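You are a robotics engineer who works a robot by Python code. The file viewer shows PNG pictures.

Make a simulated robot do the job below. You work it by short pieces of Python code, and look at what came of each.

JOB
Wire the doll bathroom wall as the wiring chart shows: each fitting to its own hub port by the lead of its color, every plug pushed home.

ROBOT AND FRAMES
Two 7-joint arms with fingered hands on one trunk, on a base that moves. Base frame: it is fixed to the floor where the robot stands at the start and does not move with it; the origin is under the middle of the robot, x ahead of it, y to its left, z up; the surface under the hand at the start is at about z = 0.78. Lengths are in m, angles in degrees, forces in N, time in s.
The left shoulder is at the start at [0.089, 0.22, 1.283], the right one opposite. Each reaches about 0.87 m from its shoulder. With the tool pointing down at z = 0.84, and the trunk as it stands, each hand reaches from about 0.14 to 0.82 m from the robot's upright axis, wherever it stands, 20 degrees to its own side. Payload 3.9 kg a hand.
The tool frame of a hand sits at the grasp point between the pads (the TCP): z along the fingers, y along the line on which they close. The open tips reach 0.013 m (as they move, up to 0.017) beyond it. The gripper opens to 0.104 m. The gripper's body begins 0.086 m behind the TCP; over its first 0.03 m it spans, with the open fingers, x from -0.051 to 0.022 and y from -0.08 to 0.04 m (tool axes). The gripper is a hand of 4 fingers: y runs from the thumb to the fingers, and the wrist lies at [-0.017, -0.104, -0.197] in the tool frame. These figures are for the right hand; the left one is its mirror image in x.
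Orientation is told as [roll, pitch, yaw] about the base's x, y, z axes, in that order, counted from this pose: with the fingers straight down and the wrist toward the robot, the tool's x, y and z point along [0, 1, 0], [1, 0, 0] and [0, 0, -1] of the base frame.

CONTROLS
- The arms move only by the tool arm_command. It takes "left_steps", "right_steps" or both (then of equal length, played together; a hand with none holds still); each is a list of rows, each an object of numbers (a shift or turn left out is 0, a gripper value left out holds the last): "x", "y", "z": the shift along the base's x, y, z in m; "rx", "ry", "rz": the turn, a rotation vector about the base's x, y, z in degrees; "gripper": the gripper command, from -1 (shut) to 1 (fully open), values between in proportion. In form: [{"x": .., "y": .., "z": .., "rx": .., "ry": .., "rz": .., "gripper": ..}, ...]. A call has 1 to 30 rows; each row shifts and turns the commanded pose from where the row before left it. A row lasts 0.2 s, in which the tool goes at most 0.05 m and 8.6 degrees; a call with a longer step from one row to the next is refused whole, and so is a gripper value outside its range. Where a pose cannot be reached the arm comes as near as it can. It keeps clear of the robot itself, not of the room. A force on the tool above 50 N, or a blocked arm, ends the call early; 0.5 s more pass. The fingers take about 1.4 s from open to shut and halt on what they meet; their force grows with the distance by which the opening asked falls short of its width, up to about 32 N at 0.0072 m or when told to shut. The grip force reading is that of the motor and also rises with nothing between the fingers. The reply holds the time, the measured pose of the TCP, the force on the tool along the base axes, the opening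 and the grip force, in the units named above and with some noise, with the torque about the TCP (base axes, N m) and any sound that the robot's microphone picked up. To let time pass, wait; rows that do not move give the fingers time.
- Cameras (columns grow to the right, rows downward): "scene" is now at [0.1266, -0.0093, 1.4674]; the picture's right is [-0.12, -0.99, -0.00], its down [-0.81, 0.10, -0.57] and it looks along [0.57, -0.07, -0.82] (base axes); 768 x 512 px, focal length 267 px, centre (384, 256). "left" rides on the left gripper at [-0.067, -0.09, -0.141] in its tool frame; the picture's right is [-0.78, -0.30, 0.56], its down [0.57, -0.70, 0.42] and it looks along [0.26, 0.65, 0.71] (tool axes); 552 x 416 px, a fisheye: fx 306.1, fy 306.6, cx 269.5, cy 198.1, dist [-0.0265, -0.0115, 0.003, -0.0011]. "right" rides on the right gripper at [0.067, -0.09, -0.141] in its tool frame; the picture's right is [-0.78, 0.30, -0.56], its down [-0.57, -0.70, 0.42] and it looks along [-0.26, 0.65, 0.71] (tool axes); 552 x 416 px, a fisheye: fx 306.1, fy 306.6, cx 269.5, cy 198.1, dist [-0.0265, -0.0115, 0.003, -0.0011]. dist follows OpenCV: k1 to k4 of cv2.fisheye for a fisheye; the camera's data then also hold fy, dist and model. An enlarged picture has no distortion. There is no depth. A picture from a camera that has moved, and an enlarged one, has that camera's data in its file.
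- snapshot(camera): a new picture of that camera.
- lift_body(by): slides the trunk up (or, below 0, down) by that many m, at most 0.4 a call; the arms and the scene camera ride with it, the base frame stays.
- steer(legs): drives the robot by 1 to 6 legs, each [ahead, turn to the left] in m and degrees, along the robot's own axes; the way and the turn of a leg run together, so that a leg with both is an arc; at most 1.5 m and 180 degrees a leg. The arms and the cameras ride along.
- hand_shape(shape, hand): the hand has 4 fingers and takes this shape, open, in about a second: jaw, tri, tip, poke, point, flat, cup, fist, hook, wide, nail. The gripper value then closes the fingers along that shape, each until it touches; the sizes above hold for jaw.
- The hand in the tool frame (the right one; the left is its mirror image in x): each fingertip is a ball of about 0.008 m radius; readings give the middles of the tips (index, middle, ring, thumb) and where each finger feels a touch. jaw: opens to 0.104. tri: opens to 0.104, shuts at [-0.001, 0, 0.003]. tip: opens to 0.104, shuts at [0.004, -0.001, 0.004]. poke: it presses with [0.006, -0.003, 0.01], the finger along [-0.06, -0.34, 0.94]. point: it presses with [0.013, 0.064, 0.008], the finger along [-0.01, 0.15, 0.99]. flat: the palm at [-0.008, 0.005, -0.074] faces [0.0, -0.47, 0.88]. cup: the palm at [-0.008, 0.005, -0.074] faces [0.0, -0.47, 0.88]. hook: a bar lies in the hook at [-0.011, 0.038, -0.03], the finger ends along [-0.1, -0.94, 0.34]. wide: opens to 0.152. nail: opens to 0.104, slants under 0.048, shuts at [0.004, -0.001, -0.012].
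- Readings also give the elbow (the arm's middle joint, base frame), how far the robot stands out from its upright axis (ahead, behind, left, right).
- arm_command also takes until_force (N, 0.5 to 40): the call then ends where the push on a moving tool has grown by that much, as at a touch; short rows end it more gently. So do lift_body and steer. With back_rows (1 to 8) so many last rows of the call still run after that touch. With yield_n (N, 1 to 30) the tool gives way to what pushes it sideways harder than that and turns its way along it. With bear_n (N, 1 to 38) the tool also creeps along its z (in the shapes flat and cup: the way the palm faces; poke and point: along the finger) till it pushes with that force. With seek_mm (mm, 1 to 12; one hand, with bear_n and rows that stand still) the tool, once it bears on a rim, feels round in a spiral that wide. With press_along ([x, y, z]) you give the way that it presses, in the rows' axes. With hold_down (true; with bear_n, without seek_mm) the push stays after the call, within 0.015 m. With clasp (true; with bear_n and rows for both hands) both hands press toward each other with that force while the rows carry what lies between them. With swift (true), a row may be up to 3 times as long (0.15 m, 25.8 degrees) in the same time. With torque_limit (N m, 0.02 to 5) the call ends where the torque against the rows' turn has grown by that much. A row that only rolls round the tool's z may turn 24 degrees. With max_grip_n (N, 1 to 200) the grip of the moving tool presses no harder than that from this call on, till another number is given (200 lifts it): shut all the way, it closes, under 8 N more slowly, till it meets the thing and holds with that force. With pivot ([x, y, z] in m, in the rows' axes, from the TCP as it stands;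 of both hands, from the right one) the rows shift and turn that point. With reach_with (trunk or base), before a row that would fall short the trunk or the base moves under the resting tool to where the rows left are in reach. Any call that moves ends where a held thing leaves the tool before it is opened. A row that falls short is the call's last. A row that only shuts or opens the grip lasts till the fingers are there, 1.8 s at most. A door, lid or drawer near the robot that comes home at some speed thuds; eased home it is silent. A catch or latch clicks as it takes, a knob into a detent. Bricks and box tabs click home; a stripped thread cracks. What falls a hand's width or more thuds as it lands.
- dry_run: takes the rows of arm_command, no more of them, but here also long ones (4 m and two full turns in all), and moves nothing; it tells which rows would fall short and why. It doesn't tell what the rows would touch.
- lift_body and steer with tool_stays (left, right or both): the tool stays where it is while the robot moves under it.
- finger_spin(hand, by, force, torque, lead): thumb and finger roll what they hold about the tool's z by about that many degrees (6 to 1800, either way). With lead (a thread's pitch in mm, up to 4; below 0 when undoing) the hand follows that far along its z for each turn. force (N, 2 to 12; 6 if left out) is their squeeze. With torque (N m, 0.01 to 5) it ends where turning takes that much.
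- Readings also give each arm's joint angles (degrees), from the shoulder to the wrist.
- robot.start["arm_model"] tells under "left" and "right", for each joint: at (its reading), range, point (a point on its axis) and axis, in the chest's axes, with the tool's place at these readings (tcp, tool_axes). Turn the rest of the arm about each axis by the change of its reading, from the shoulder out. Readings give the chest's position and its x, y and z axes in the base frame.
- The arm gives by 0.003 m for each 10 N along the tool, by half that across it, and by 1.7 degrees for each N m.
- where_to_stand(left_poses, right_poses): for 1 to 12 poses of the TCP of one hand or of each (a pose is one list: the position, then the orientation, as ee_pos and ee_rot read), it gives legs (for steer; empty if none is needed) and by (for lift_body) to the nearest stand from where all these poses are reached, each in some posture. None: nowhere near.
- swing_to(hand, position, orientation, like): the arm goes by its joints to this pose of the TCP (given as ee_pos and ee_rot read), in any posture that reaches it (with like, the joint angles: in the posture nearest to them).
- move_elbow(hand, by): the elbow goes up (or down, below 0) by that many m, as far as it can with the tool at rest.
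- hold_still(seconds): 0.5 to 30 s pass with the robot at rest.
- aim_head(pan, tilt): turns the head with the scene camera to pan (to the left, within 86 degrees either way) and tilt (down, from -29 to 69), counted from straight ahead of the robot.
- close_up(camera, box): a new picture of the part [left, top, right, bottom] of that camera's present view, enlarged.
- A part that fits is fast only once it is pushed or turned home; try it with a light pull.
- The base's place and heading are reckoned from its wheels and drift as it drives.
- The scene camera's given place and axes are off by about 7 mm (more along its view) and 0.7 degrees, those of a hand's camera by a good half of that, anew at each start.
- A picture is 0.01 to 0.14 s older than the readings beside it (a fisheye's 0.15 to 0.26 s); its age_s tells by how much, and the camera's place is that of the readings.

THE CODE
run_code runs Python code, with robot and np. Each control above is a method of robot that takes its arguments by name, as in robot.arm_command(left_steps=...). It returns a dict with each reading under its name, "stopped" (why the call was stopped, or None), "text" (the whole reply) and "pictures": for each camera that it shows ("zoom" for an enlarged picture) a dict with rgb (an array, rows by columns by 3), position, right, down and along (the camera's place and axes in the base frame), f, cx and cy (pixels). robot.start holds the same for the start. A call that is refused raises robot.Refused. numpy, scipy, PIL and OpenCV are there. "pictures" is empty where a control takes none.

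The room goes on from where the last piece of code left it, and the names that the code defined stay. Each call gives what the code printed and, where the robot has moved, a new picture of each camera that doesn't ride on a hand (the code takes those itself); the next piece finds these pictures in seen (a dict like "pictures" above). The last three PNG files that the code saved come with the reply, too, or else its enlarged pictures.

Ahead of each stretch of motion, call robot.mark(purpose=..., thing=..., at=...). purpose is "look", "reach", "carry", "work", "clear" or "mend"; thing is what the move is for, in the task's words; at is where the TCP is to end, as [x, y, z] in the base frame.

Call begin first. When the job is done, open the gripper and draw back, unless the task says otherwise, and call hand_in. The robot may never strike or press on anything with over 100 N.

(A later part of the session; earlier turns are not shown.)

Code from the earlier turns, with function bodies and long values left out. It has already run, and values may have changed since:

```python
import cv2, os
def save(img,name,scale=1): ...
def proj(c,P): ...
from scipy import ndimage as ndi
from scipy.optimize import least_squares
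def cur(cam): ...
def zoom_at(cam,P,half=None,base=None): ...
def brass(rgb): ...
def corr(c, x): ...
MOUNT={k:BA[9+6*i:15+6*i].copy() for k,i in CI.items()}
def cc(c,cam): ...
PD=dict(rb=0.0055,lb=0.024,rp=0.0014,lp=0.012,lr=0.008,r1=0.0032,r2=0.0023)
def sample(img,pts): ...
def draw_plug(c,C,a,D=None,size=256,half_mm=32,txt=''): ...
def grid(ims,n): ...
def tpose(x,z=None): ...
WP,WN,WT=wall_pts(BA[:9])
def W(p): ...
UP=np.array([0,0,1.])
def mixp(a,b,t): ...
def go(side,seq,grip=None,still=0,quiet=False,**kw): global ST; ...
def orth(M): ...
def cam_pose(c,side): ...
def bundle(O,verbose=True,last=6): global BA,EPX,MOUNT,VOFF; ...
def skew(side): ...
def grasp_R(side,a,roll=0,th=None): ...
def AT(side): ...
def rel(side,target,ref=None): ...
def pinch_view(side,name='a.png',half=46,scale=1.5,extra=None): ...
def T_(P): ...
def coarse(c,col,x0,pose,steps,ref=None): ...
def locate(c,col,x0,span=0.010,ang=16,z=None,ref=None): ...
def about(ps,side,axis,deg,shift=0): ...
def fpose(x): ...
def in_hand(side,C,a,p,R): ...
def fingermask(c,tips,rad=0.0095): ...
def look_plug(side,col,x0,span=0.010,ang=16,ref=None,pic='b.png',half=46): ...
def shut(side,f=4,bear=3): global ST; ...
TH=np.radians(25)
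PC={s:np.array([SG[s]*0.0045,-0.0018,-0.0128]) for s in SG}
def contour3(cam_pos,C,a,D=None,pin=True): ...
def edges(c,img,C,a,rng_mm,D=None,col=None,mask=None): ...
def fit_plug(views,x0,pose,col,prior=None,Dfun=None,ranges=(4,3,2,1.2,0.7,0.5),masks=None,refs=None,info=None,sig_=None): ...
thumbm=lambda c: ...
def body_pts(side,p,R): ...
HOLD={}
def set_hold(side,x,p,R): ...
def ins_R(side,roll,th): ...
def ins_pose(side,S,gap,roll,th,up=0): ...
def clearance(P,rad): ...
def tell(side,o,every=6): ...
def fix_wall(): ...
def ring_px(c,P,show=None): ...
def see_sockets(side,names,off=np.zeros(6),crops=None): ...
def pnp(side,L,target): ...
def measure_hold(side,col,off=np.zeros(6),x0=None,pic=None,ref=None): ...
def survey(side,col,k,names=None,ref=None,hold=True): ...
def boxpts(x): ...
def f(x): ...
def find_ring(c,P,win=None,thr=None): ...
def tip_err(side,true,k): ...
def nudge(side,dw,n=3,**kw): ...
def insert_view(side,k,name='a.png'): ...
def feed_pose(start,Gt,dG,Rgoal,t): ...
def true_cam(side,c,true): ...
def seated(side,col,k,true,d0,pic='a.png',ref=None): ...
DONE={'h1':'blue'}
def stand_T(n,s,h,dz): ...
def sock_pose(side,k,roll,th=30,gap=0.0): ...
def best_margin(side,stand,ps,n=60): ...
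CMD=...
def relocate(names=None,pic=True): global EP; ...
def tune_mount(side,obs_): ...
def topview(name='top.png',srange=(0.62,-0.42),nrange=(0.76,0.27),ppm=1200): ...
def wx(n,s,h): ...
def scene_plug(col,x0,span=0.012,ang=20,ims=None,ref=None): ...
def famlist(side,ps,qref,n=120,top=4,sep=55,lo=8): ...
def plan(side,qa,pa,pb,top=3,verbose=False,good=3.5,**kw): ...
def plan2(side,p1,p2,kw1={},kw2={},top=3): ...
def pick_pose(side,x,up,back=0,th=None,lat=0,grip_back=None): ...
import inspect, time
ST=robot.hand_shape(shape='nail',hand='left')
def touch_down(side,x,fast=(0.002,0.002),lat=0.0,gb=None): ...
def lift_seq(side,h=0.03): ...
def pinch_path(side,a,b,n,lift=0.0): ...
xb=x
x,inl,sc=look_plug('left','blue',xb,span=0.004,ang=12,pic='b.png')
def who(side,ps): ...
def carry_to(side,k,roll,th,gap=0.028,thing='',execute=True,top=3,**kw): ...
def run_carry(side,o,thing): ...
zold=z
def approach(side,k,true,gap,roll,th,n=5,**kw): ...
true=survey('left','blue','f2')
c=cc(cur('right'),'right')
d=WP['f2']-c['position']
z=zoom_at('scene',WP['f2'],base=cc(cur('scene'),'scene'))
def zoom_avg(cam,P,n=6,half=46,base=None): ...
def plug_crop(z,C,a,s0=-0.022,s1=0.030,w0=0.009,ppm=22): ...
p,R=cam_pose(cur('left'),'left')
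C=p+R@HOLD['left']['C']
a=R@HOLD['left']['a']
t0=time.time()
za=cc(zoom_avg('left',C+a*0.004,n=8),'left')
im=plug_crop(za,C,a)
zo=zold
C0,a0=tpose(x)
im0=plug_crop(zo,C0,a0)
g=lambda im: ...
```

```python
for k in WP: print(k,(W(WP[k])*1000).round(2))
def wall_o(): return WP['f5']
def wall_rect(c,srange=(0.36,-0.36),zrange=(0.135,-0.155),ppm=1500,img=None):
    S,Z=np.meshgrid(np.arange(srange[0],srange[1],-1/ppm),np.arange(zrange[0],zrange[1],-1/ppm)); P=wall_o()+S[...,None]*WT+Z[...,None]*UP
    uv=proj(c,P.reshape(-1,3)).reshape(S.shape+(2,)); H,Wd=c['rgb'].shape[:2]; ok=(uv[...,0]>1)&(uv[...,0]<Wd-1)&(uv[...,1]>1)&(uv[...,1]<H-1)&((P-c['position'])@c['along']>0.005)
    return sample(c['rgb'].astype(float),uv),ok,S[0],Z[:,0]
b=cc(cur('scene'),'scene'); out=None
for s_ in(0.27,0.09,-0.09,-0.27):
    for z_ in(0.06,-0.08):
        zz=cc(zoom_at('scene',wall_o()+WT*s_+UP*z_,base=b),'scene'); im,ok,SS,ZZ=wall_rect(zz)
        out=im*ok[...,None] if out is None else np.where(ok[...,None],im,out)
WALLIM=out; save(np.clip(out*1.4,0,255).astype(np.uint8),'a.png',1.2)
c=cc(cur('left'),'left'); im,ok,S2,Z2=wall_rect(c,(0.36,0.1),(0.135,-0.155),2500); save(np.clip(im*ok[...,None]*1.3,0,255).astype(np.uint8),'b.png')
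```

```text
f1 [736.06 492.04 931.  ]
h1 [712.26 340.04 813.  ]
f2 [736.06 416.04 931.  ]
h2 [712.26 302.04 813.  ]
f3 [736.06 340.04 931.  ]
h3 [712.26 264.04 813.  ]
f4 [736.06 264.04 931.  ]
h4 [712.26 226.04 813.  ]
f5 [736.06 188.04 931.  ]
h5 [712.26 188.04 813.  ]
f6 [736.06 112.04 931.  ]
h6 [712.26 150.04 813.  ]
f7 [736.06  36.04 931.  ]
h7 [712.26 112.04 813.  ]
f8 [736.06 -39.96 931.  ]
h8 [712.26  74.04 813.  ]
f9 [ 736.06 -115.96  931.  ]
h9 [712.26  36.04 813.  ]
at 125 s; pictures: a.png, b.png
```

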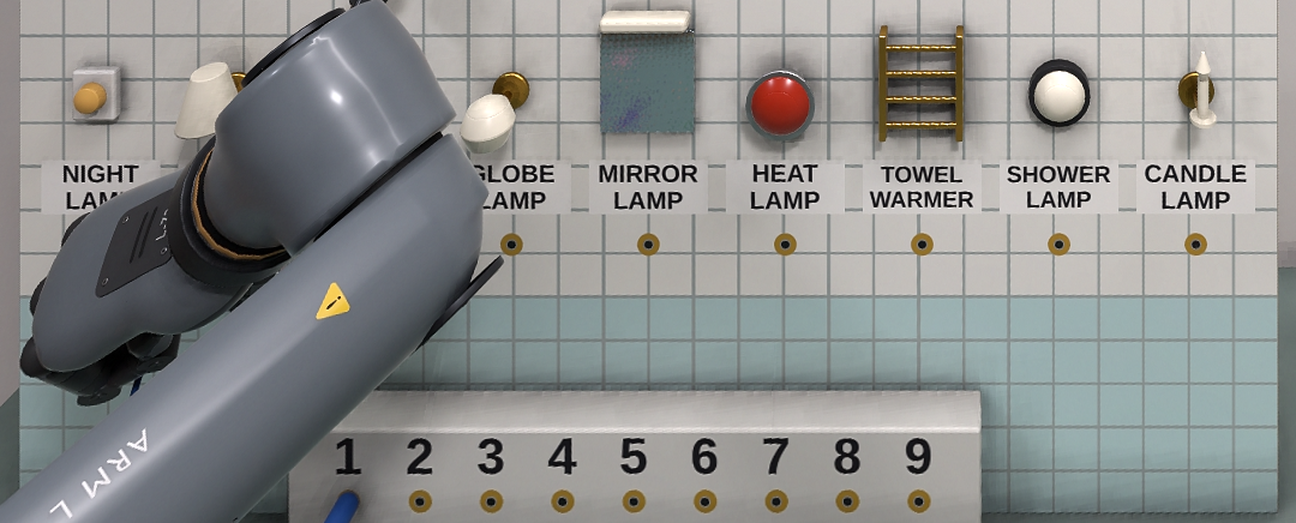

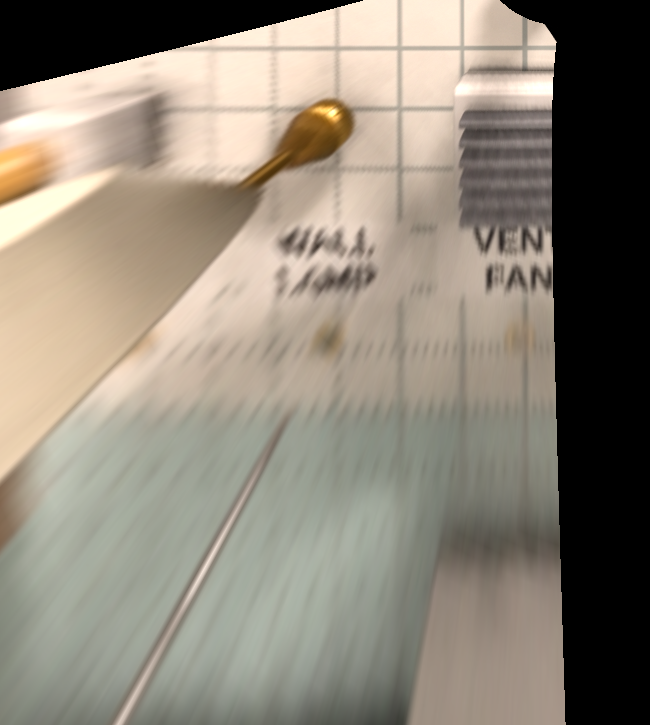

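```python
G=WALLIM.mean(-1)
def peaks(prof,xs):
    pr=ndi.gaussian_filter1d(prof,6)-ndi.gaussian_filter1d(prof,0.8); out=[]
    for i in range(3,len(pr)-3):
        if pr[i]==pr[i-3:i+4].max() and pr[i]>4:
            o=0.5*(pr[i-1]-pr[i+1])/(pr[i-1]-2*pr[i]+pr[i+1]); out.append(xs[i]+o*(xs[1]-xs[0]))
    return np.array(out)
m=(ZZ<-0.009)&(ZZ>-0.026); ps=peaks(G[m].mean(0),SS); ps=ps[(ps<0.07)&(ps>-0.345)]; print((ps*1000).round(2)); k=np.round((ps-ps[0])/0.025); fs=np.polyfit(k,ps,1); print(fs*1000,((ps-np.polyval(fs,k))*1000).round(2))
m=(SS<-0.337)&(SS>-0.346); pz=peaks(G[:,m].mean(1),ZZ); print((pz*1000).round(2))
m=(SS<-0.255)&(SS>-0.272); pz=peaks(G[:,m].mean(1),ZZ); print((pz*1000).round(2))
bb=brass(WALLIM)
for i in range(5,10):
    s_=-(i-5)*0.076; ms=np.abs(SS-s_)<0.009; mz=np.abs(ZZ)<0.009; sub=bb[np.ix_(mz,ms)]; ring=sub>0.25; f=ndi.binary_fill_holes(ring); w=np.where(ndi.binary_erosion(f,iterations=2),1,np.clip((sub-0.05)/0.4,0,1))
    print(i,((w.sum(0)@SS[ms])/w.sum()-s_)*1000,(w.sum(1)@ZZ[mz])/w.sum()*1000)
```

```text
[  50.05   24.98   -0.    -25.    -50.05  -75.04 -100.05 -125.05 -150.05 -175.13 -200.11 -224.92 -250.09 -274.85 -300.12 -324.92]
[24.9995 49.9735] [ 0.07  0.01  0.02  0.03 -0.03 -0.02 -0.03 -0.03 -0.03 -0.11 -0.09  0.1  -0.07  0.17 -0.1   0.1 ]
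[ 115.6    91.31   67.21   43.08   18.81   -5.31  -29.51  -53.73  -77.85 -102.   -126.27 -150.31]
[ 115.59   91.3    67.18   43.03   18.79   -5.35  -29.54  -53.76  -77.87 -102.01 -126.31 -150.32]
5 0.0663926191185135 -0.6054698966196075
6 0.017443679979356475 -0.5621889754225805
7 -0.0008658600404720662 -0.5568934248030049
8 -0.02086536807655026 -0.5250714588445997
9 -0.04347421713235544 -0.49224414587754567
at 125 s; pictures: none, as the robot has not moved
```

```python
GZ0=-0.00477; GP=0.02418
def grid_pts():
    L=[]
    def free(s,z):
        if abs(s)>0.346 or z>0.127 or z<-0.145: return False
        if 0.014<z<0.050: return False
        ds=abs((s+0.038)%0.076-0.038)
        if ds<0.009 and abs(z)<0.009: return False
        if 0.052<z<0.128 and ds<0.030 and not(z>0.11 and abs(s)>0.2): return False
        if abs(s)<0.19 and z<-0.083: return False
        return True
    for i in range(-13,14):
        for k in range(-6,6):
            for f in(0.3,0.5,0.7):
                s,z=i*0.025,GZ0+(k+f)*GP
                if free(s,z): L.append((s,z,0))
                s,z=(i+f)*0.025,GZ0+k*GP
                if k!=-1 and free(s,z): L.append((s,z,1))
    return np.array(L)
GRID=grid_pts()
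def wall_views(side,k,off=np.zeros(6)):
    b=cur(side); cb=corr(b,MOUNT[side]+off); S=WP[k]+WN*(WP['f5']@WN-WP[k]@WN); V=[]; used=[]
    cand=[S+WT*ds+UP*dz for ds,dz in((0,0),(-.07,0),(.07,0),(-.05,.08),(.05,.08),(0,.1),(-.1,.08),(.1,.08),(-.13,0),(.13,0),(-.06,.14),(.06,.14),(0,.16))]
    for P in cand:
        if (P-cb['position'])@cb['along']<0.02 or P[2]>1.058 or abs((P-wall_o())@WT)>0.35: continue
        u,v=proj(cb,P)[0]; u=np.clip(u,60,492); v=np.clip(v,60,356)
        if any(max(abs(u-a),abs(v-c))<62 for a,c in used): continue
        used.append((u,v)); z=robot.close_up(camera=side,box=[int(u-60),int(v-60),int(u+60),int(v+60)])['pictures']['zoom']
        z=dict(z); z['g']=ndi.gaussian_filter(np.log(z['rgb'].astype(float).mean(-1)+8),0.7); V.append(z)
    return b,V
def grid_pnp(side,k,off0=None,rings=None,dbg=None,V=None):
    if V is None: b,V=wall_views(side,k)
    sig=np.array([.004,.004,.004,.005,.005,.005]); x=np.zeros(6); P=wall_o()+GRID[:,:1]*WT+GRID[:,1:2]*UP
    Dl=np.where(GRID[:,2:3]==0,UP,WT); Dn=np.where(GRID[:,2:3]==0,WT,UP); obs=[]; rings=rings or []
    def f(x):
        r=[x/sig]
        for k_,c,uv,rad in rings:
            c2=corr(c,MOUNT[side]+x); r.append((proj(c2,WP[k_])[0]-uv)/(c2['f']*0.00015/((WP[k_]-c2['position'])@c2['along'])))
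        for z,Q,n,q,sg in obs: r.append(((proj(corr(z,MOUNT[side]+x),Q)-q)*n).sum(1)/sg)
        return np.concatenate(r)
    s=least_squares(f,x,x_scale=1e-3); x=s.x; cov=np.linalg.inv(s.jac.T@s.jac)
    for it in range(5):
        obs=[]
        for z in V:
            c=corr(z,MOUNT[side]+x); uv=proj(c,P); H=z['g'].shape[0]; dep=(P-c['position'])@c['along']
            m=(dep>0.02)&(uv>12).all(1)&(uv<H-12).all(1)&(np.linalg.norm(P-c['position'],axis=1)<0.27)
            if not m.any(): continue
            Q=P[m];uv=uv[m]; t=proj(c,Q+Dl[m]*0.002)-uv; tn=t/np.linalg.norm(t,axis=1)[:,None]; n=np.stack([-tn[:,1],tn[:,0]],1)
            spc=np.abs(((proj(c,Q+Dn[m]*0.001)-uv)*n).sum(1))*24.5
            J=np.stack([((proj(corr(z,MOUNT[side]+x+np.eye(6)[j]*1e-5),Q)-uv)*n).sum(1)/1e-5 for j in range(6)],1); sp=np.sqrt(np.einsum('ij,jk,ik->i',J,cov,J))*2
            keep_=[]
            for i in np.nonzero((spc>14)&(2*sp<0.42*spc))[0]:
                wd=max(1.0,spc[i]*0.03); Rg=min(0.42*spc[i],2.5*sp[i]+2+wd); ts=np.arange(-Rg-4*wd,Rg+4*wd,max(0.4,wd/4)); st=ts[1]-ts[0]
                pts=uv[i]+ts[:,None,None]*n[i]+np.linspace(-1,1,7)[None,:,None]*t[i]; 
                if pts.min()<1 or pts.max()>H-1: continue
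                pr=ndi.map_coordinates(z['g'],[pts[...,1]-.5,pts[...,0]-.5],order=1).mean(1); pr=ndi.gaussian_filter1d(pr,0.6*wd/st); e=int(round(2.5*wd/st))
                lo=np.minimum(pr[:-2*e],pr[2*e:])-pr[e:-e]; rid=(pr[:-2*e]+pr[2*e:])/2-pr[e:-e]; j=lo.argmax(); j=max(0,j-2)+rid[max(0,j-2):j+3].argmax()
                if j<1 or j>len(rid)-2 or not 0.035<lo[j]<0.6 or abs(pr[j]-pr[j+2*e])>0.8*lo[j]: continue
                o=0.5*(rid[j-1]-rid[j+1])/(rid[j-1]-2*rid[j]+rid[j+1]-1e-9); keep_.append((i,ts[j+e]+np.clip(o,-1,1)*st,0.5+spc[i]*0.006))
            if keep_:
                K=np.array(keep_); I=K[:,0].astype(int); obs.append((z,Q[I],n[I],uv[I]+n[I]*K[:,1:2],K[:,2]))
        s=least_squares(f,x,x_scale=1e-3,loss='cauchy',f_scale=1.5 if it>1 else 4); x=s.x; cov=np.linalg.inv(s.jac.T@s.jac)
    r=s.fun[6+2*len(rings):]; print('  grid pts',len(r),'inliers %.2f'%np.mean(np.abs(r)<1.5),'median %.2f'%np.median(np.abs(r)),'rings res mm',(s.fun[6:6+2*len(rings)]*0.15).round(2),'off',(x*1000).round(1))
    if dbg is not None:
        for z,Q,n,q,sg in obs:
            im=z['rgb'].copy(); e=((proj(corr(z,MOUNT[side]+x),Q)-q)*n).sum(1)/sg
            for a_,e_ in zip(q,e): cv2.circle(im,(int(a_[0]),int(a_[1])),2,(0,255,0) if abs(e_)<1.5 else(255,0,0),-1)
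            dbg.append(cv2.resize(im,(368,368)))
    return x,cov
t0=time.time(); L=[l for l in see_sockets('left',['f1','f2','f3']) if 4.9<l[3]<6.6]; b,V=wall_views('left','f2'); dbg=[]
off,cov=grid_pnp('left','f2',rings=L,dbg=dbg,V=V); print(time.time()-t0,np.sqrt(np.diag(cov))*1000)
while len(dbg)%3: dbg.append(np.zeros_like(dbg[0]))
save(grid(dbg,3),'a.png')
```

```text
grid pts 154 inliers 0.97 median 0.14 rings res mm [0.1  0.03] off [-0.   0.1 -0.4  1.  -0.3  1.3]
13.77691388130188 [0.064  0.194  0.1011 1.0737 0.2582 0.3767]
at 125 s; pictures: a.png
```

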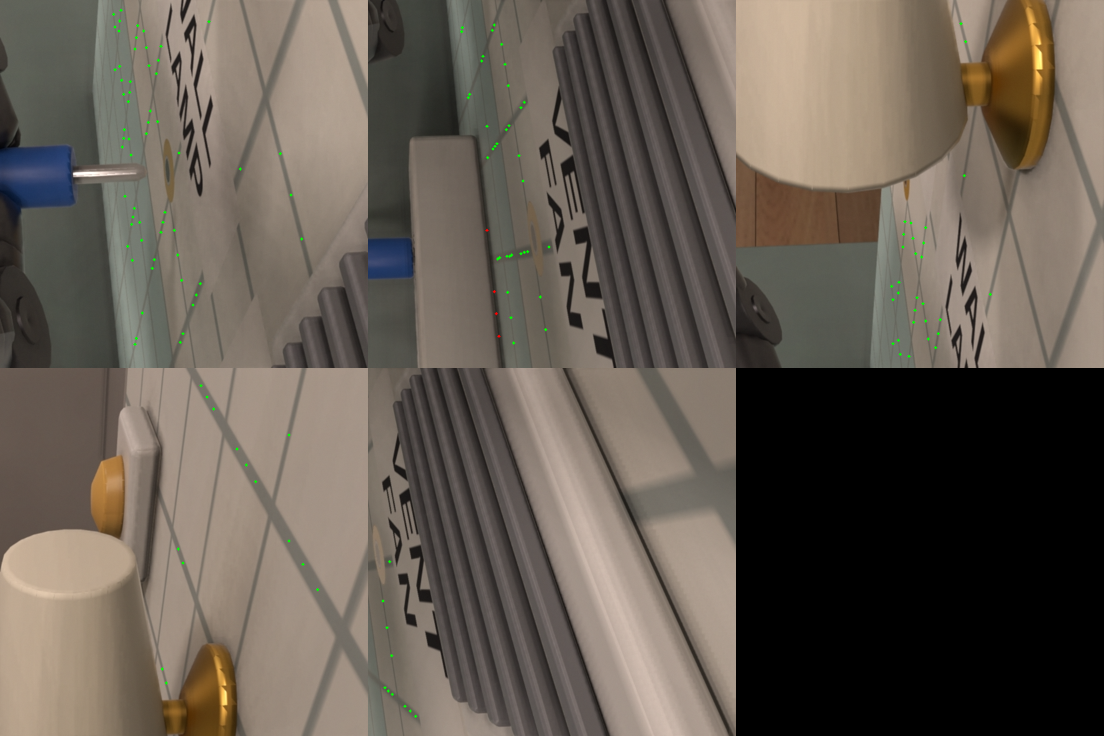

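```python
def face_fit(z,C,a,bmin=0.15):
    ppm=40; s0=0.008; w0=0.007; im=plug_crop(z,C,a,s0,0.016,w0,ppm); lg=np.log(np.clip(im,0,255)+12); g=ndi.gaussian_filter(lg,(5,1.5,0),order=(0,1,0)); gm=g.mean(-1,keepdims=True)
    g=np.sqrt(gm[...,0]**2+3*((g-gm)**2).sum(-1)); g=g/(g+0.012)
    wf=np.r_[np.linspace(-4.9,-2.1,10),np.linspace(2.1,4.9,10)]; wn=np.r_[wf,np.linspace(-1.5,1.5,6)]
    Gs=np.stack(np.meshgrid(np.arange(10.6,13.6,0.025),np.arange(bmin,1.7,0.025),np.arange(-0.04,0.041,0.02),indexing='ij'),-1).reshape(-1,3)
    def sc(w,sg):
        s=Gs[:,:1]+sg*Gs[:,1:2]*np.sqrt(1-(w/5.5)**2)+Gs[:,2:]*w; return ndi.map_coordinates(g,[np.broadcast_to((w+w0*1000)*ppm,s.shape),(s-s0*1000)*ppm],order=1).mean(1)
    n_,f_=sc(wn,-1),sc(wf,1); i=(n_*f_).argmax(); s_c,b,sk=Gs[i]
    out=np.clip(255*(np.clip(im,0,255)/max(60,np.percentile(im,90)*1.25))**0.75,0,255).astype(np.uint8).copy()
    for t in np.linspace(0,2*np.pi,28): cv2.circle(out,(int((s_c+b*np.cos(t)+sk*5.5*np.sin(t)-s0*1000)*ppm),int((5.5*np.sin(t)+w0*1000)*ppm)),1,(255,255,0) ,-1)
    return C+a*s_c/1000,np.arcsin(b/5.5),(round(n_[i],2),round(f_[i],2)),cv2.resize(out,(257,450),interpolation=cv2.INTER_AREA)
def measure_hold(side,col,off=None,x0=None,pic=None,ref=None,n=3,alpha=None,bmin=0.15):
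    b=cur(side); p,R=cam_pose(b,side)
    Ct,at=(HOLD[side]['C'],HOLD[side]['a']) if x0 is None else x0
    C0=p+R@Ct;a0=R@at; zr=zoom_avg(side,C0+a0*0.004,n=n,half=48,base=cc(b,side)); z=cc(zr,side); tips=p+np.array(ST[side+'_fingertips'])@R.T
    v=C0-z['position'];v/=np.linalg.norm(v); w=np.cross(v,a0);w/=np.linalg.norm(w)
    ps=lambda x:(C0+a0*x[0]+w*x[1],a0*np.cos(x[2])+w*np.sin(x[2])); g=np.arange(-0.005,0.00501,0.001)
    xc,sc=coarse(z,col,[0,0,0],ps,[g,g[2:-2],np.radians(np.arange(-12,13,3))],ref); C1,a1=ps(xc); x0=np.r_[C1,np.arctan2(a1[1],a1[0]),np.arcsin(a1[2])]
    fm=fingermask(z,tips[[3]],0.0098); vv=np.cross(a0,w)
    x,inl=fit_plug([z],x0,fpose,col,ranges=(1.8,1.2,0.7),masks=[fm],prior=lambda x:np.r_[(x-x0)/[.003,.003,.003,.15,.15],(fpose(x)[1]-a0)@vv/0.005,(x[:3]-C0)@vv/0.0002])
    Pf,al,q,imf=face_fit(z,*fpose(x),bmin=bmin); uvf=proj(z,Pf)[0]; x1=x.copy(); inf={}; al=al if alpha is None else np.radians(alpha)
    pin=p+R@PC[side]; Gm=grasp_R(side,[1,0,0],th=TH)@R.T
    def pr(x):
        C,a=fpose(x); F=C+a*PD['lb']/2; v=z['position']-F; ta=proj(z,F+a*0.001)[0]-proj(z,F)[0]; e=(proj(z,F)[0]-uvf)@ta/(ta@ta)
        up=(Gm@(C+a*((pin-C)@a)-pin))[2]
        return np.r_[(np.arcsin(v@a/np.linalg.norm(v))-al)/np.radians(0.4)*np.ones(4)/2,e/0.05*np.ones(4)/2,(up+0.0032)/0.0004*np.ones(9)/3]
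    x,inl=fit_plug([z],x,fpose,col,ranges=(0.8,0.5,0.4),masks=[lambda P,I:fm(P,I)*(I!=3)*(I!=6)],prior=pr,info=inf)
    set_hold(side,x,p,R); in_hand(side,*fpose(x),p,R); q_,n_,w_,ppm,I=inf['E'][0]; rs=inf['res'][0]/ppm
    print('  fit',inl,'coarse %.2f'%sc,'face alpha %.1f'%np.degrees(al),q,'res mm side %.2f'%np.median(rs[(I==0)&(w_>0.3)]),{k:rs[I==k].round(2).tolist() for k in(4,5)},'prior',(pr(x)[[0,4,8]]*[2,2,3]).round(1))
    z8=dict(z); z8['rgb']=np.clip(z['rgb']*1.3,0,255).astype(np.uint8)
    return np.hstack([draw_plug(z8,*fpose(x),size=450,half_mm=27),imf]),z,x
def locate_tool(side,k,names=None,dbg=None):
    crops=[]; names=names or sorted(WP,key=lambda n:np.linalg.norm(WP[n]-WP[k]))[:(3 if k[0]=='f' else 5)]
    L=[l for l in see_sockets(side,[n for n in names if n not in DONE],crops=crops) if 5.3<l[3]<6.6]; off,cov=grid_pnp(side,k,rings=L,dbg=dbg)
    b=cur(side); c0=cc(b,side); c1=corr(b,MOUNT[side]+off); p,R=cam_pose(b,side)
    D=np.stack([c1[n] for n in('right','down','along')],1)@np.stack([c0[n] for n in('right','down','along')],1).T
    return (c1['position']+D@(p-c0['position']),D@R),c1,[l[0] for l in L],crops
def survey(side,col,k,names=None,ref=None,hold=True,**kw):
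    true,c1,used,crops=locate_tool(side,k,names)
    if hold:
        im,z,x=measure_hold(side,col,ref=ref,**kw); crops=(crops+[np.zeros((150,150,3),np.uint8)]*3)[:3]
        save(np.hstack([im,grid(crops,1)]),'survey.png')
    tip=true[0]+true[1]@HOLD[side]['tip']; a=true[1]@HOLD[side]['a']
    print('  rings',used,'tip - socket (n,s,z) mm',((W(tip)-W(WP[k]))*1000).round(2),'axis yaw %.1f elev %.1f'%(np.degrees(np.arcsin(a@WT)),np.degrees(np.arcsin(a[2]))),'camera',((W(c1['position'])-W(WP[k]))*1000).round(0))
    return true
true=survey('left','blue','f2')
```

```text
grid pts 151 inliers 0.97 median 0.12 rings res mm [0.1  0.04] off [-0.   0.1 -0.4  1.1 -0.3  1.3]
  plug centre from pinch (fwd,left,up) mm [ 5.9 -0.3 -3.7] tilt 22.2 side 1.0
  fit [0.46] coarse 0.74 face alpha 6.5 (np.float64(0.86), np.float64(0.71)) res mm side 0.05 {4: [-0.01, -0.05, 0.59, 0.59], 5: [-0.36]} prior [-0.3 -0.1 -1.3]
  rings ['f2'] tip - socket (n,s,z) mm [-5.6  -3.23  5.96] axis yaw -3.7 elev 8.6 camera [-28. -82. 150.]
at 125 s; pictures: survey.png
```

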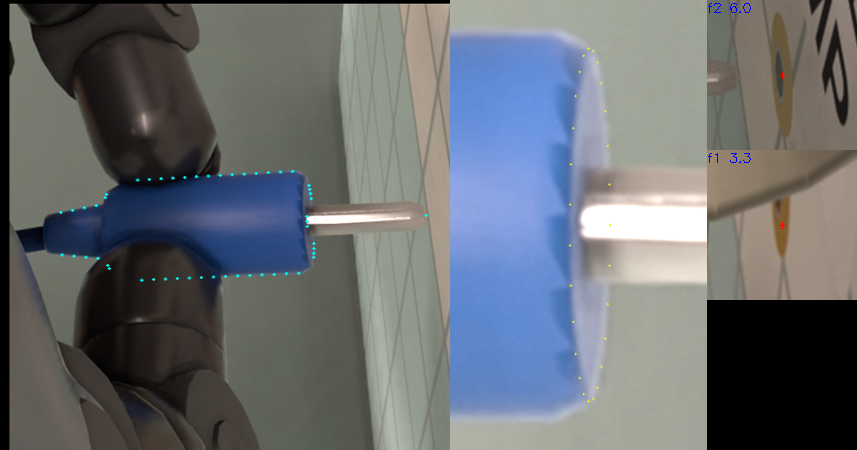

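```python
r=approach('left','f2',true,0.003,-7,29,n=4,until_force=2)
true=survey('left','blue','f2'); print(who('left',true)); save(cur('left')['rgb'],'a.png',1.5); z=insert_view('left','f2','b.png')
```

```text
t 126.0 stop None | left [0.812, 0.1006, 0.9161] [-29.6, 3.2, 86.0] F [0.2, -0.6, -0.1] open 0.0057 grip 4.7 q [9.4, 48.7, -0.9, 86.3, 5.0, -98.7, 136.8]
    ['left_touch: [[-0.004, 0.0027, -0.0101], -, -, [-0.0021, -0.0076, -0.0092]]', "left joints allow a turn about the tool's z of: [360.0, -90.0]"]
    off cmd mm [-1.3  1.3 -1.6] deg [-0.12  0.11  0.05]
numpy/_core/fromnumeric.py:3860: RuntimeWarning: Mean of empty slice.
  return _methods._mean(a, axis=axis, dtype=dtype,
numpy/_core/_methods.py:144: RuntimeWarning: invalid value encountered in scalar divide
  ret = ret.dtype.type(ret / rcount)
  grid pts 0 inliers nan median nan rings res mm [] off [0. 0. 0. 0. 0. 0.]
code66:6: RuntimeWarning: invalid value encountered in sqrt
  P=[];N=[];I=[]; cb=D['rb']/dp; sb=np.sqrt(1-cb*cb)
  plug centre from pinch (fwd,left,up) mm [ 5.6 -0.  -3.9] tilt 26.9 side 2.8
  fit [0.44] coarse 0.73 face alpha 1.6 (np.float64(0.78), np.float64(0.75)) res mm side 0.03 {4: [0.38, 0.37, 0.59, 0.59], 5: [-0.38]} prior [-0.1  0.4 -1.7]
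  rings [] tip - socket (n,s,z) mm [-2.32  1.   -4.44] axis yaw 1.6 elev 2.2 camera [-15. -76. 145.]
[(8, 9, 'wall'), (9, 8, 'lamps'), (20, 6, 'lamps')]
at 126 s; pictures: scene, survey.png, a.png, b.png
```

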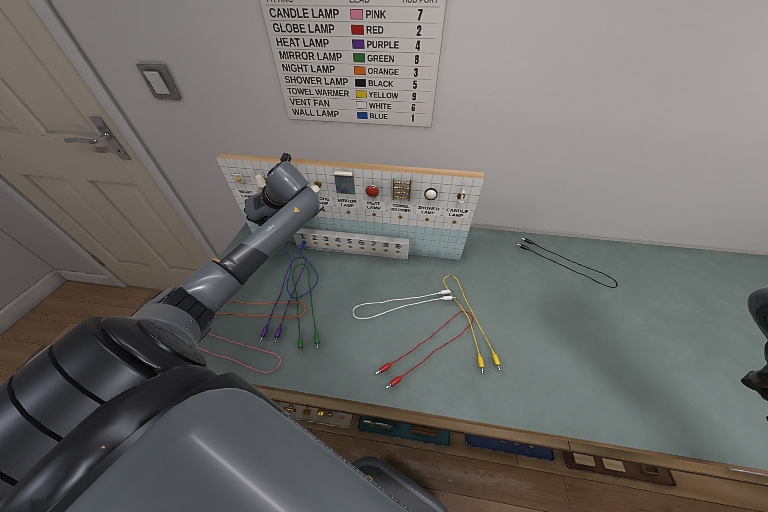

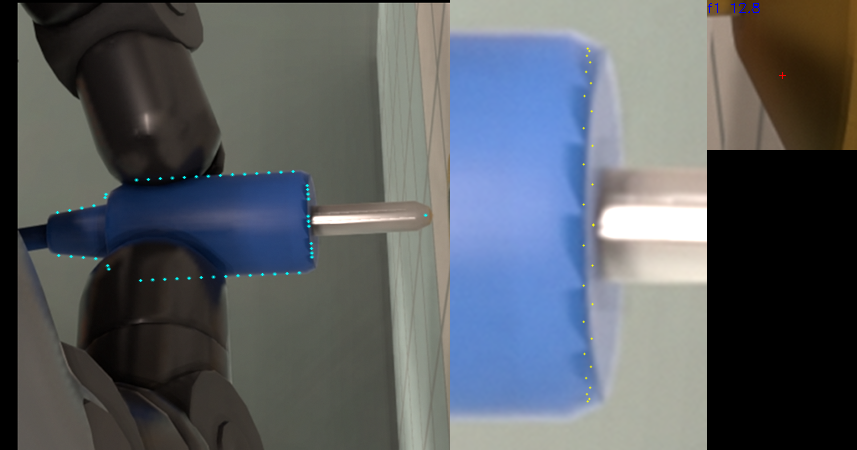

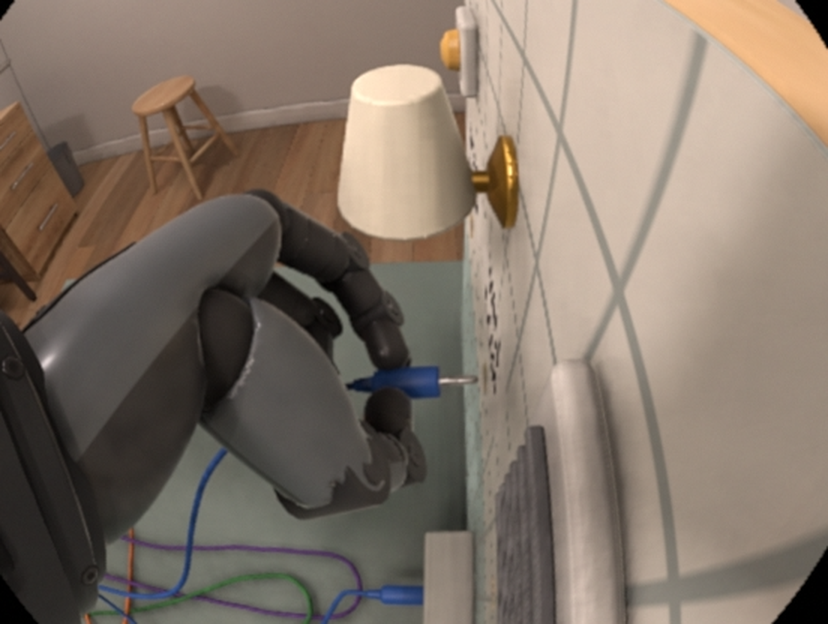

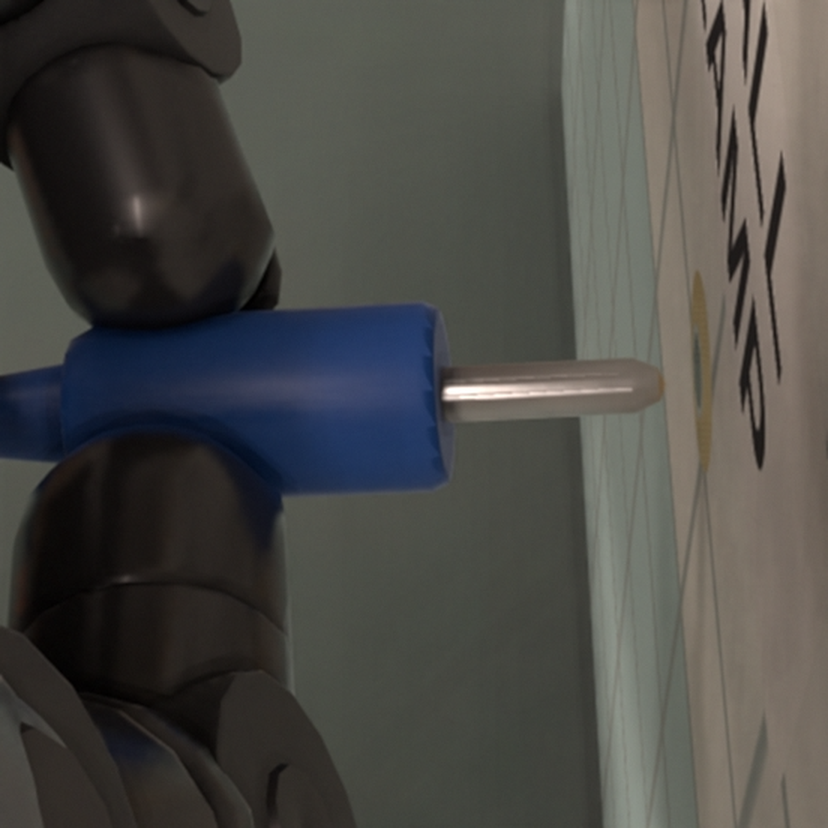

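```python
src=inspect.getsource(grid_pnp)
src=src.replace("s=least_squares(f,x,x_scale=1e-3); x=s.x; cov=np.linalg.inv(s.jac.T@s.jac)","s=least_squares(f,x,x_scale=1e-3); x=s.x; cov=np.linalg.inv(s.jac.T@s.jac+np.diag(1/np.array([.001,.001,.001,.002,.002,.002])**2))")
src=src.replace("x=s.x; cov=np.linalg.inv(s.jac.T@s.jac)\n    r=","x=s.x; cov=np.linalg.inv(s.jac.T@s.jac+np.diag(1/np.array([.001,.001,.001,.002,.002,.002])**2))\n    r=")
src=src.replace("(2*sp<0.42*spc)","(1.3*sp<0.42*spc)").replace("for it in range(5)","for it in range(6)")
import linecache
_cnt=[0]
def define(src):
    _cnt[0]+=1; fn='<def%d>'%_cnt[0]; linecache.cache[fn]=(len(src),None,src.splitlines(True),fn); exec(compile(src,fn,'exec'),globals())
define(src)
src=inspect.getsource(face_fit)
src=src.replace("def sc(w,sg):\n        s=Gs[:,:1]","def sc(w,sg,o=0):\n        s=o+Gs[:,:1]").replace("i=(n_*f_).argmax()","ou=np.max([sc(wf,1,o) for o in(0.35,0.5,0.65,0.8,1.0)],0); i=(n_*(f_-0.7*ou)).argmax()")
define(src)
true=survey('left','blue','f2'); print(who('left',true))
```

```text
grid pts 93 inliers 0.98 median 0.21 rings res mm [] off [-0.4 -0.9 -0.6 -2.1 -2.2  1.2]
  plug centre from pinch (fwd,left,up) mm [ 5.9 -0.3 -3.7] tilt 22.2 side 1.0
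  fit [0.48] coarse 0.72 face alpha 6.5 (np.float64(0.86), np.float64(0.65)) res mm side 0.06 {4: [-0.03, -0.04, 0.6, 0.6], 5: [-0.15]} prior [-0.3 -0.  -1.2]
  rings [] tip - socket (n,s,z) mm [-2.62 -0.33 -0.85] axis yaw -0.7 elev 6.6 camera [-16. -76. 146.]
[(9, 8, 'lamps'), (9, 9, 'wall'), (20, 6, 'lamps')]
at 126 s; pictures: survey.png
```

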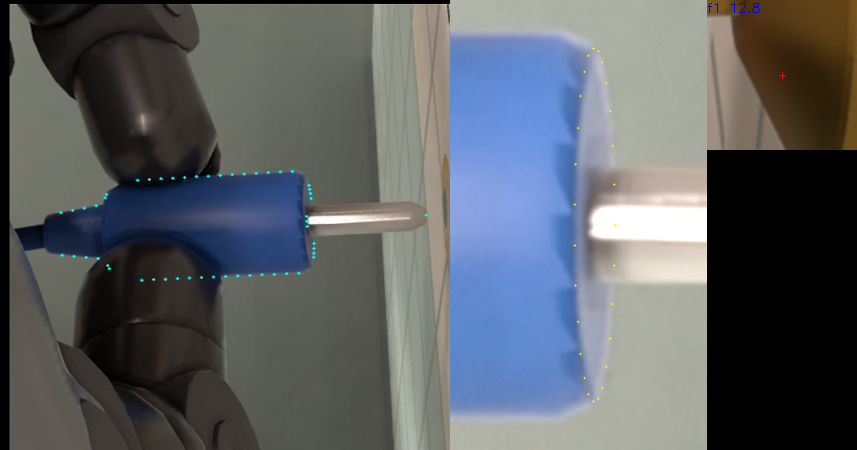

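```python
def state(side,k,true=None,pic='b.png'):
    if true is None: true,c1,used,crops=locate_tool(side,k)
    e=tip_err(side,true,k); G=true[0]+true[1]@grip_pt(side); g=W(G)-W(WP[k])
    print('  free-hold tip',(e*1000).round(2),'grip point',(g*1000).round(2),'F(n,s,z)',W(np.array(ST.get(side+'_mean force',ST[side+'_ft_force']))).round(1),who(side,true))
    if pic: insert_view(side,k,pic)
    return true
def grip_pt(side): H=HOLD[side]; return H['C']+H['a']*((PC[side]-H['C'])@H['a'])
robot.mark(purpose='work',thing='push the blue plug into the WALL LAMP socket',at=[float(v) for v in CMD['left'][0]+WN*0.017])
r=nudge('left',[0.006,0.0005,0.0009],n=4,until_force=2,still=0)
true=state('left','f2')
```

```text
t 127.2 stop None | left [0.817, 0.0979, 0.9168] [-29.5, 3.1, 86.0] F [-0.8, -0.5, -0.4] open 0.0057 grip 4.5 q [10.3, 48.8, -1.2, 85.1, 5.1, -98.4, 136.6]
    ['left_touch: [[-0.0053, 0.003, -0.0097], -, -, [-0.0021, -0.007, -0.0095]]', "left joints allow a turn about the tool's z of: [360.0, -90.0]"]
    off cmd mm [-2.   0.6 -1.8] deg [-0.02  0.21  0.04]
  grid pts 54 inliers 0.94 median 0.20 rings res mm [] off [-0.3  0.7  0.6 -0.2  0.5  0.1]
  free-hold tip [1.02 0.07 0.25] grip point [-30.42   0.46  -3.37] F(n,s,z) [-0.5 -0.8 -0.4] [(6, 8, 'lamps'), (8, 9, 'wall'), (16, 6, 'lamps')]
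at 127 s; pictures: scene, b.png
```

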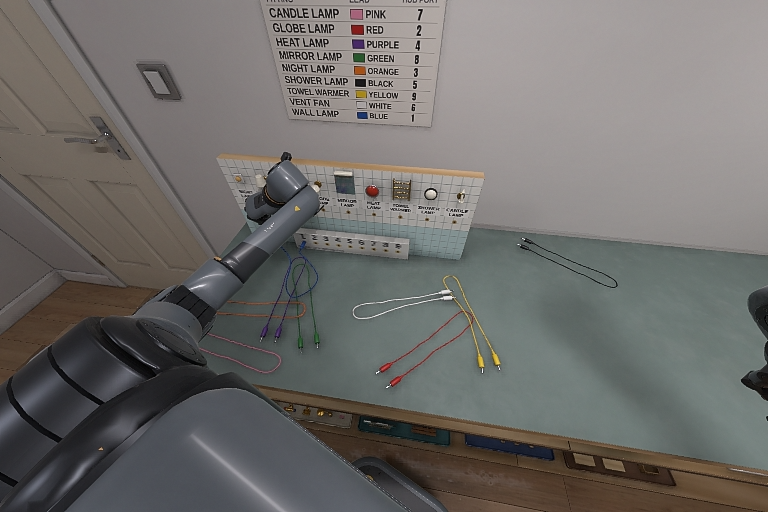

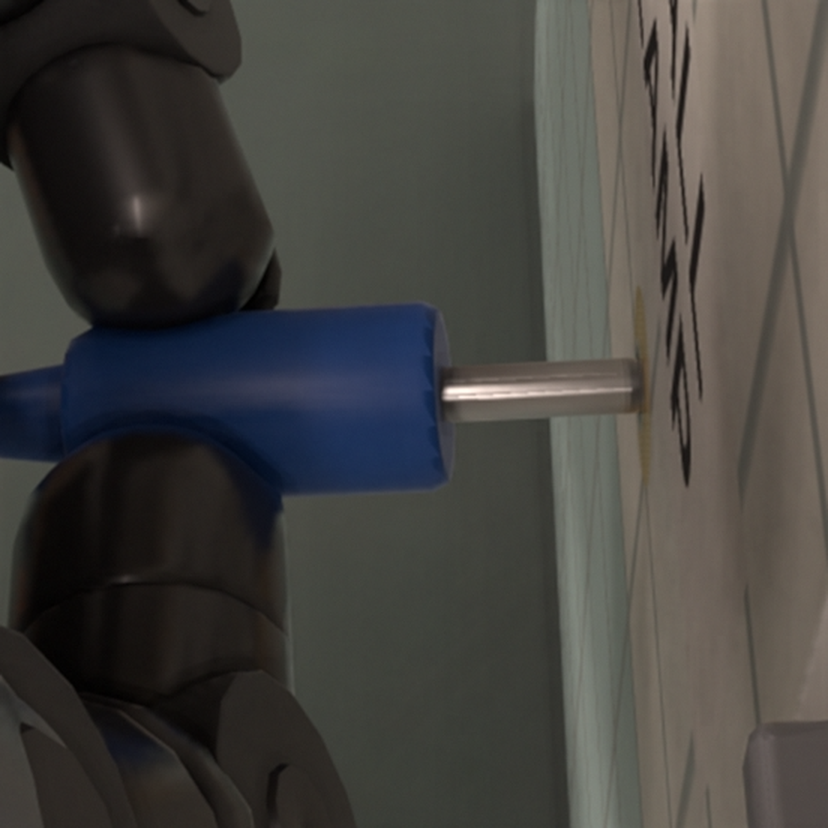

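```python
def straighten(side,k,true,roll,th,adv=0.006,first=0.0015,n=5,over=0.0003,**kw):
    Gt=grip_pt(side); g=W(true[0]+true[1]@Gt)-W(WP[k]); Rg=rel(side,(true[0],ins_R(side,roll,th)),ref=true)[1]; seq=[]
    for i in range(n):
        t=i/(n-1); tl=min(1,t*1.25); seq.append(feed_pose(CMD[side],Gt,WN*(first+(adv-first)*t)+(-WT*g[1]+UP*(over-g[2]))*tl,Rg,t))
    return go(side,seq,**kw)
r=straighten('left','f2',true,-7,35,adv=0.007,first=0.002,until_force=6.5)
true=state('left','f2')
```

```text
t 128.6 stop None | left [0.8238, 0.0959, 0.921] [-35.5, 5.2, 84.8] F [-2.7, 1.3, -1.9] open 0.0047 grip 10.0 q [7.7, 48.8, -0.7, 87.4, 3.3, -93.5, 140.8]
    ['left_touch: [[-0.0051, 0.0031, -0.0078], -, -, [-0.0022, -0.0073, -0.0077]]', "left joints allow a turn about the tool's z of: [360.0, -100.0]"]
    off cmd mm [-2.4  2.3 -1.5] deg [-0.26  0.13  0.06]
  grid pts 36 inliers 0.50 median 1.71 rings res mm [ 0.14  3.85 -1.4  10.23] off [   6.9   10.2   23.3   52.   -57.  -107.9]
  free-hold tip [  9.67  15.65 -12.51] grip point [-20.93  13.1  -20.18] F(n,s,z) [-3.   0.1 -1.9] [(-6, 9, 'lamps'), (5, 3, 'wall'), (14, 4, 'wall')]
at 129 s; pictures: scene, b.png
```

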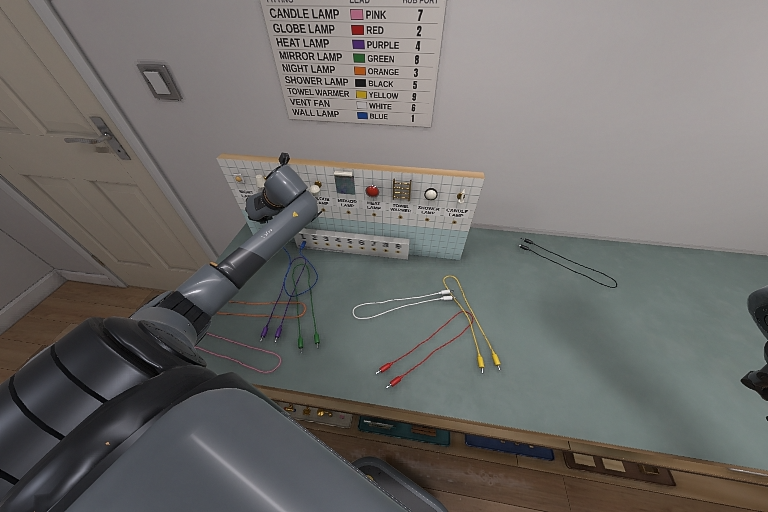

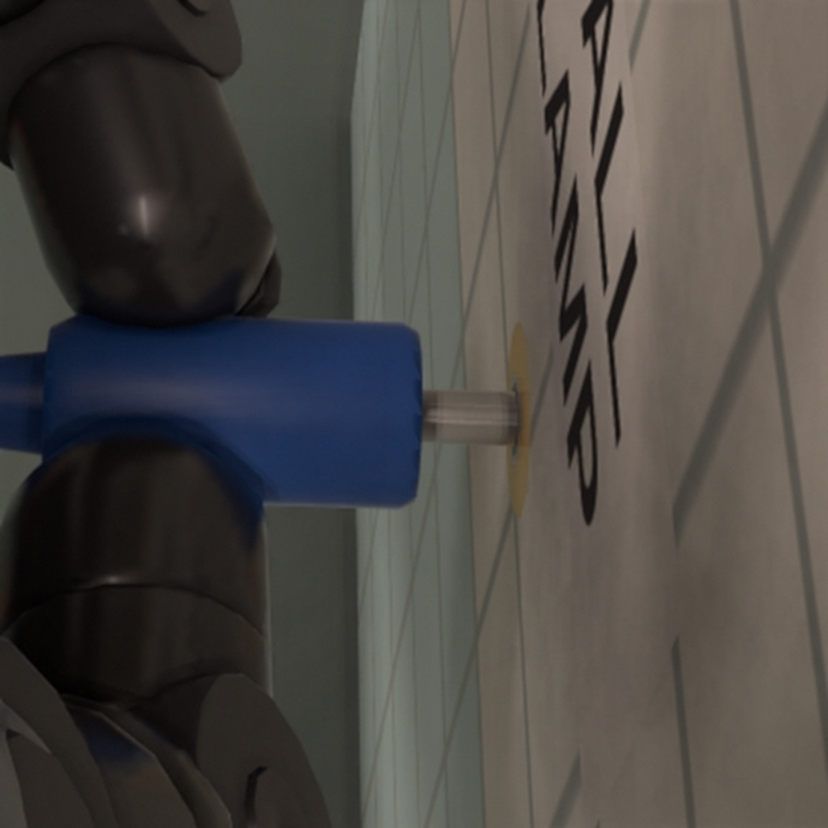

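```python
src=inspect.getsource(locate_tool)
src=src.replace("if 5.3<l[3]<6.6];","if 5.3<l[3]<6.6 and ring_off(side,l)<0.003];")
def ring_off(side,l):
    c=cc(l[1],side); return np.linalg.norm(proj(c,WP[l[0]])[0]-l[2])/c['f']*((WP[l[0]]-c['position'])@c['along'])
define(src)
true=state('left','f2',pic=None); save(cur('left')['rgb'],'a.png',1.5)
p,R=cam_pose(cur('left'),'left'); print(W(p+R@grip_pt('left'))-W(WP['f2']))
for th in(35,37,39): 
    ps=feed_pose(true,grip_pt('left'),WN*0.008,ins_R('left',-7,th),1); print(th,who('left',ps))
```

```text
grid pts 116 inliers 0.98 median 0.17 rings res mm [0.13 0.1 ] off [-1.1  0.3  0.4  1.6 -1.1  0.9]
  free-hold tip [ 8.05 -0.65  7.04] grip point [-22.81   0.19   0.06] F(n,s,z) [-3.   0.1 -1.9] [(7, 8, 'lamps'), (11, 3, 'wall'), (16, 6, 'lamps')]
[-0.0216 -0.0001  0.0005]
35 [(2, 8, 'lamps'), (3, 3, 'wall'), (12, 4, 'wall')]
37 [(4, 3, 'wall'), (4, 8, 'lamps'), (13, 1, 'wall')]
39 [(4, 3, 'wall'), (6, 8, 'lamps'), (13, 1, 'wall')]
at 129 s; pictures: a.png
```

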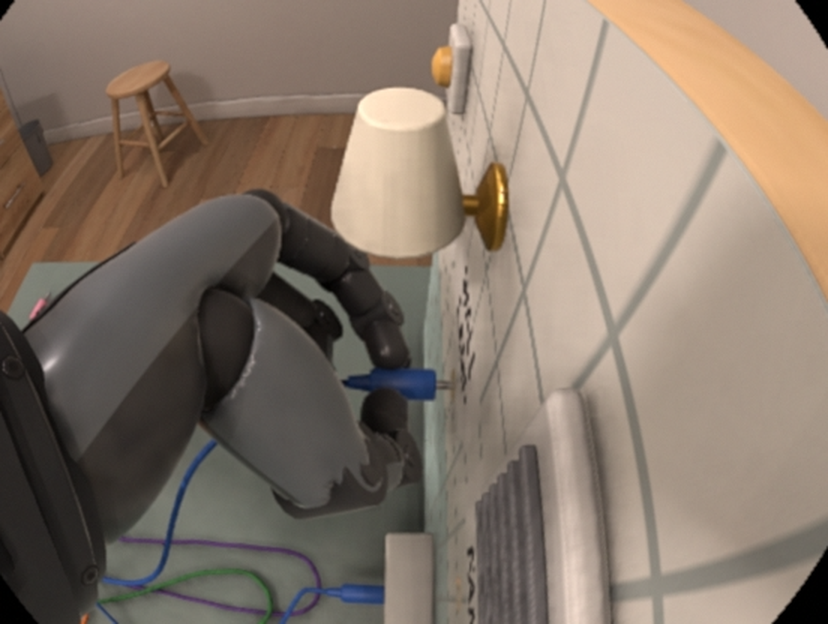

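```python
def push_home(side,gap,over=0.0045,f=13,grip=28,dz=0.0,ds=0.0,dth=None):
    p0,R_0=CMD[side]; n=int(np.ceil((gap+over)/0.002)); Gt=grip_pt(side); seq=[]
    for i in range(1,n+1): seq.append(feed_pose(CMD[side],Gt,WN*(gap+over)*i/n+(UP*dz+WT*ds)*min(1,i/2),R_0 if dth is None else dth,min(1,i/3)))
    return go(side,seq,grip=-1,max_grip_n=grip,until_force=f)
r=push_home('left',0.0068)
z=insert_view('left','f2','b.png'); print(W(np.array(r['left_ft_force'])))
```

```text
t 130.8 stop stopped in row 6 (left hand): the force on the tool changed by as much as was asked; the commanded pose now lies on the row's line, as far along as the tool got | left [0.8301, 0.0937, 0.9209] [-35.5, 5.3, 85.3] F [-4.2, 3.3, -1.7] open 0.0029 grip 27.9 q [9.2, 48.6, -1.2, 85.2, 3.1, -93.2, 140.7]
    ['left_touch: [[-0.0048, 0.0029, -0.0083], -, -, [0.0018, -0.005, -0.0125]]', "left joints allow a turn about the tool's z of: [360.0, -100.0]", "stopped in row 6 (left hand): the force on the tool changed by as much as was asked; the commanded pose now lies on the row's line, as far along as the tool got"]
    off cmd mm [0. 0. 0.] deg [0. 0. 0.]
[-5.1715  1.3363 -1.7   ]
at 131 s; pictures: scene, b.png
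```

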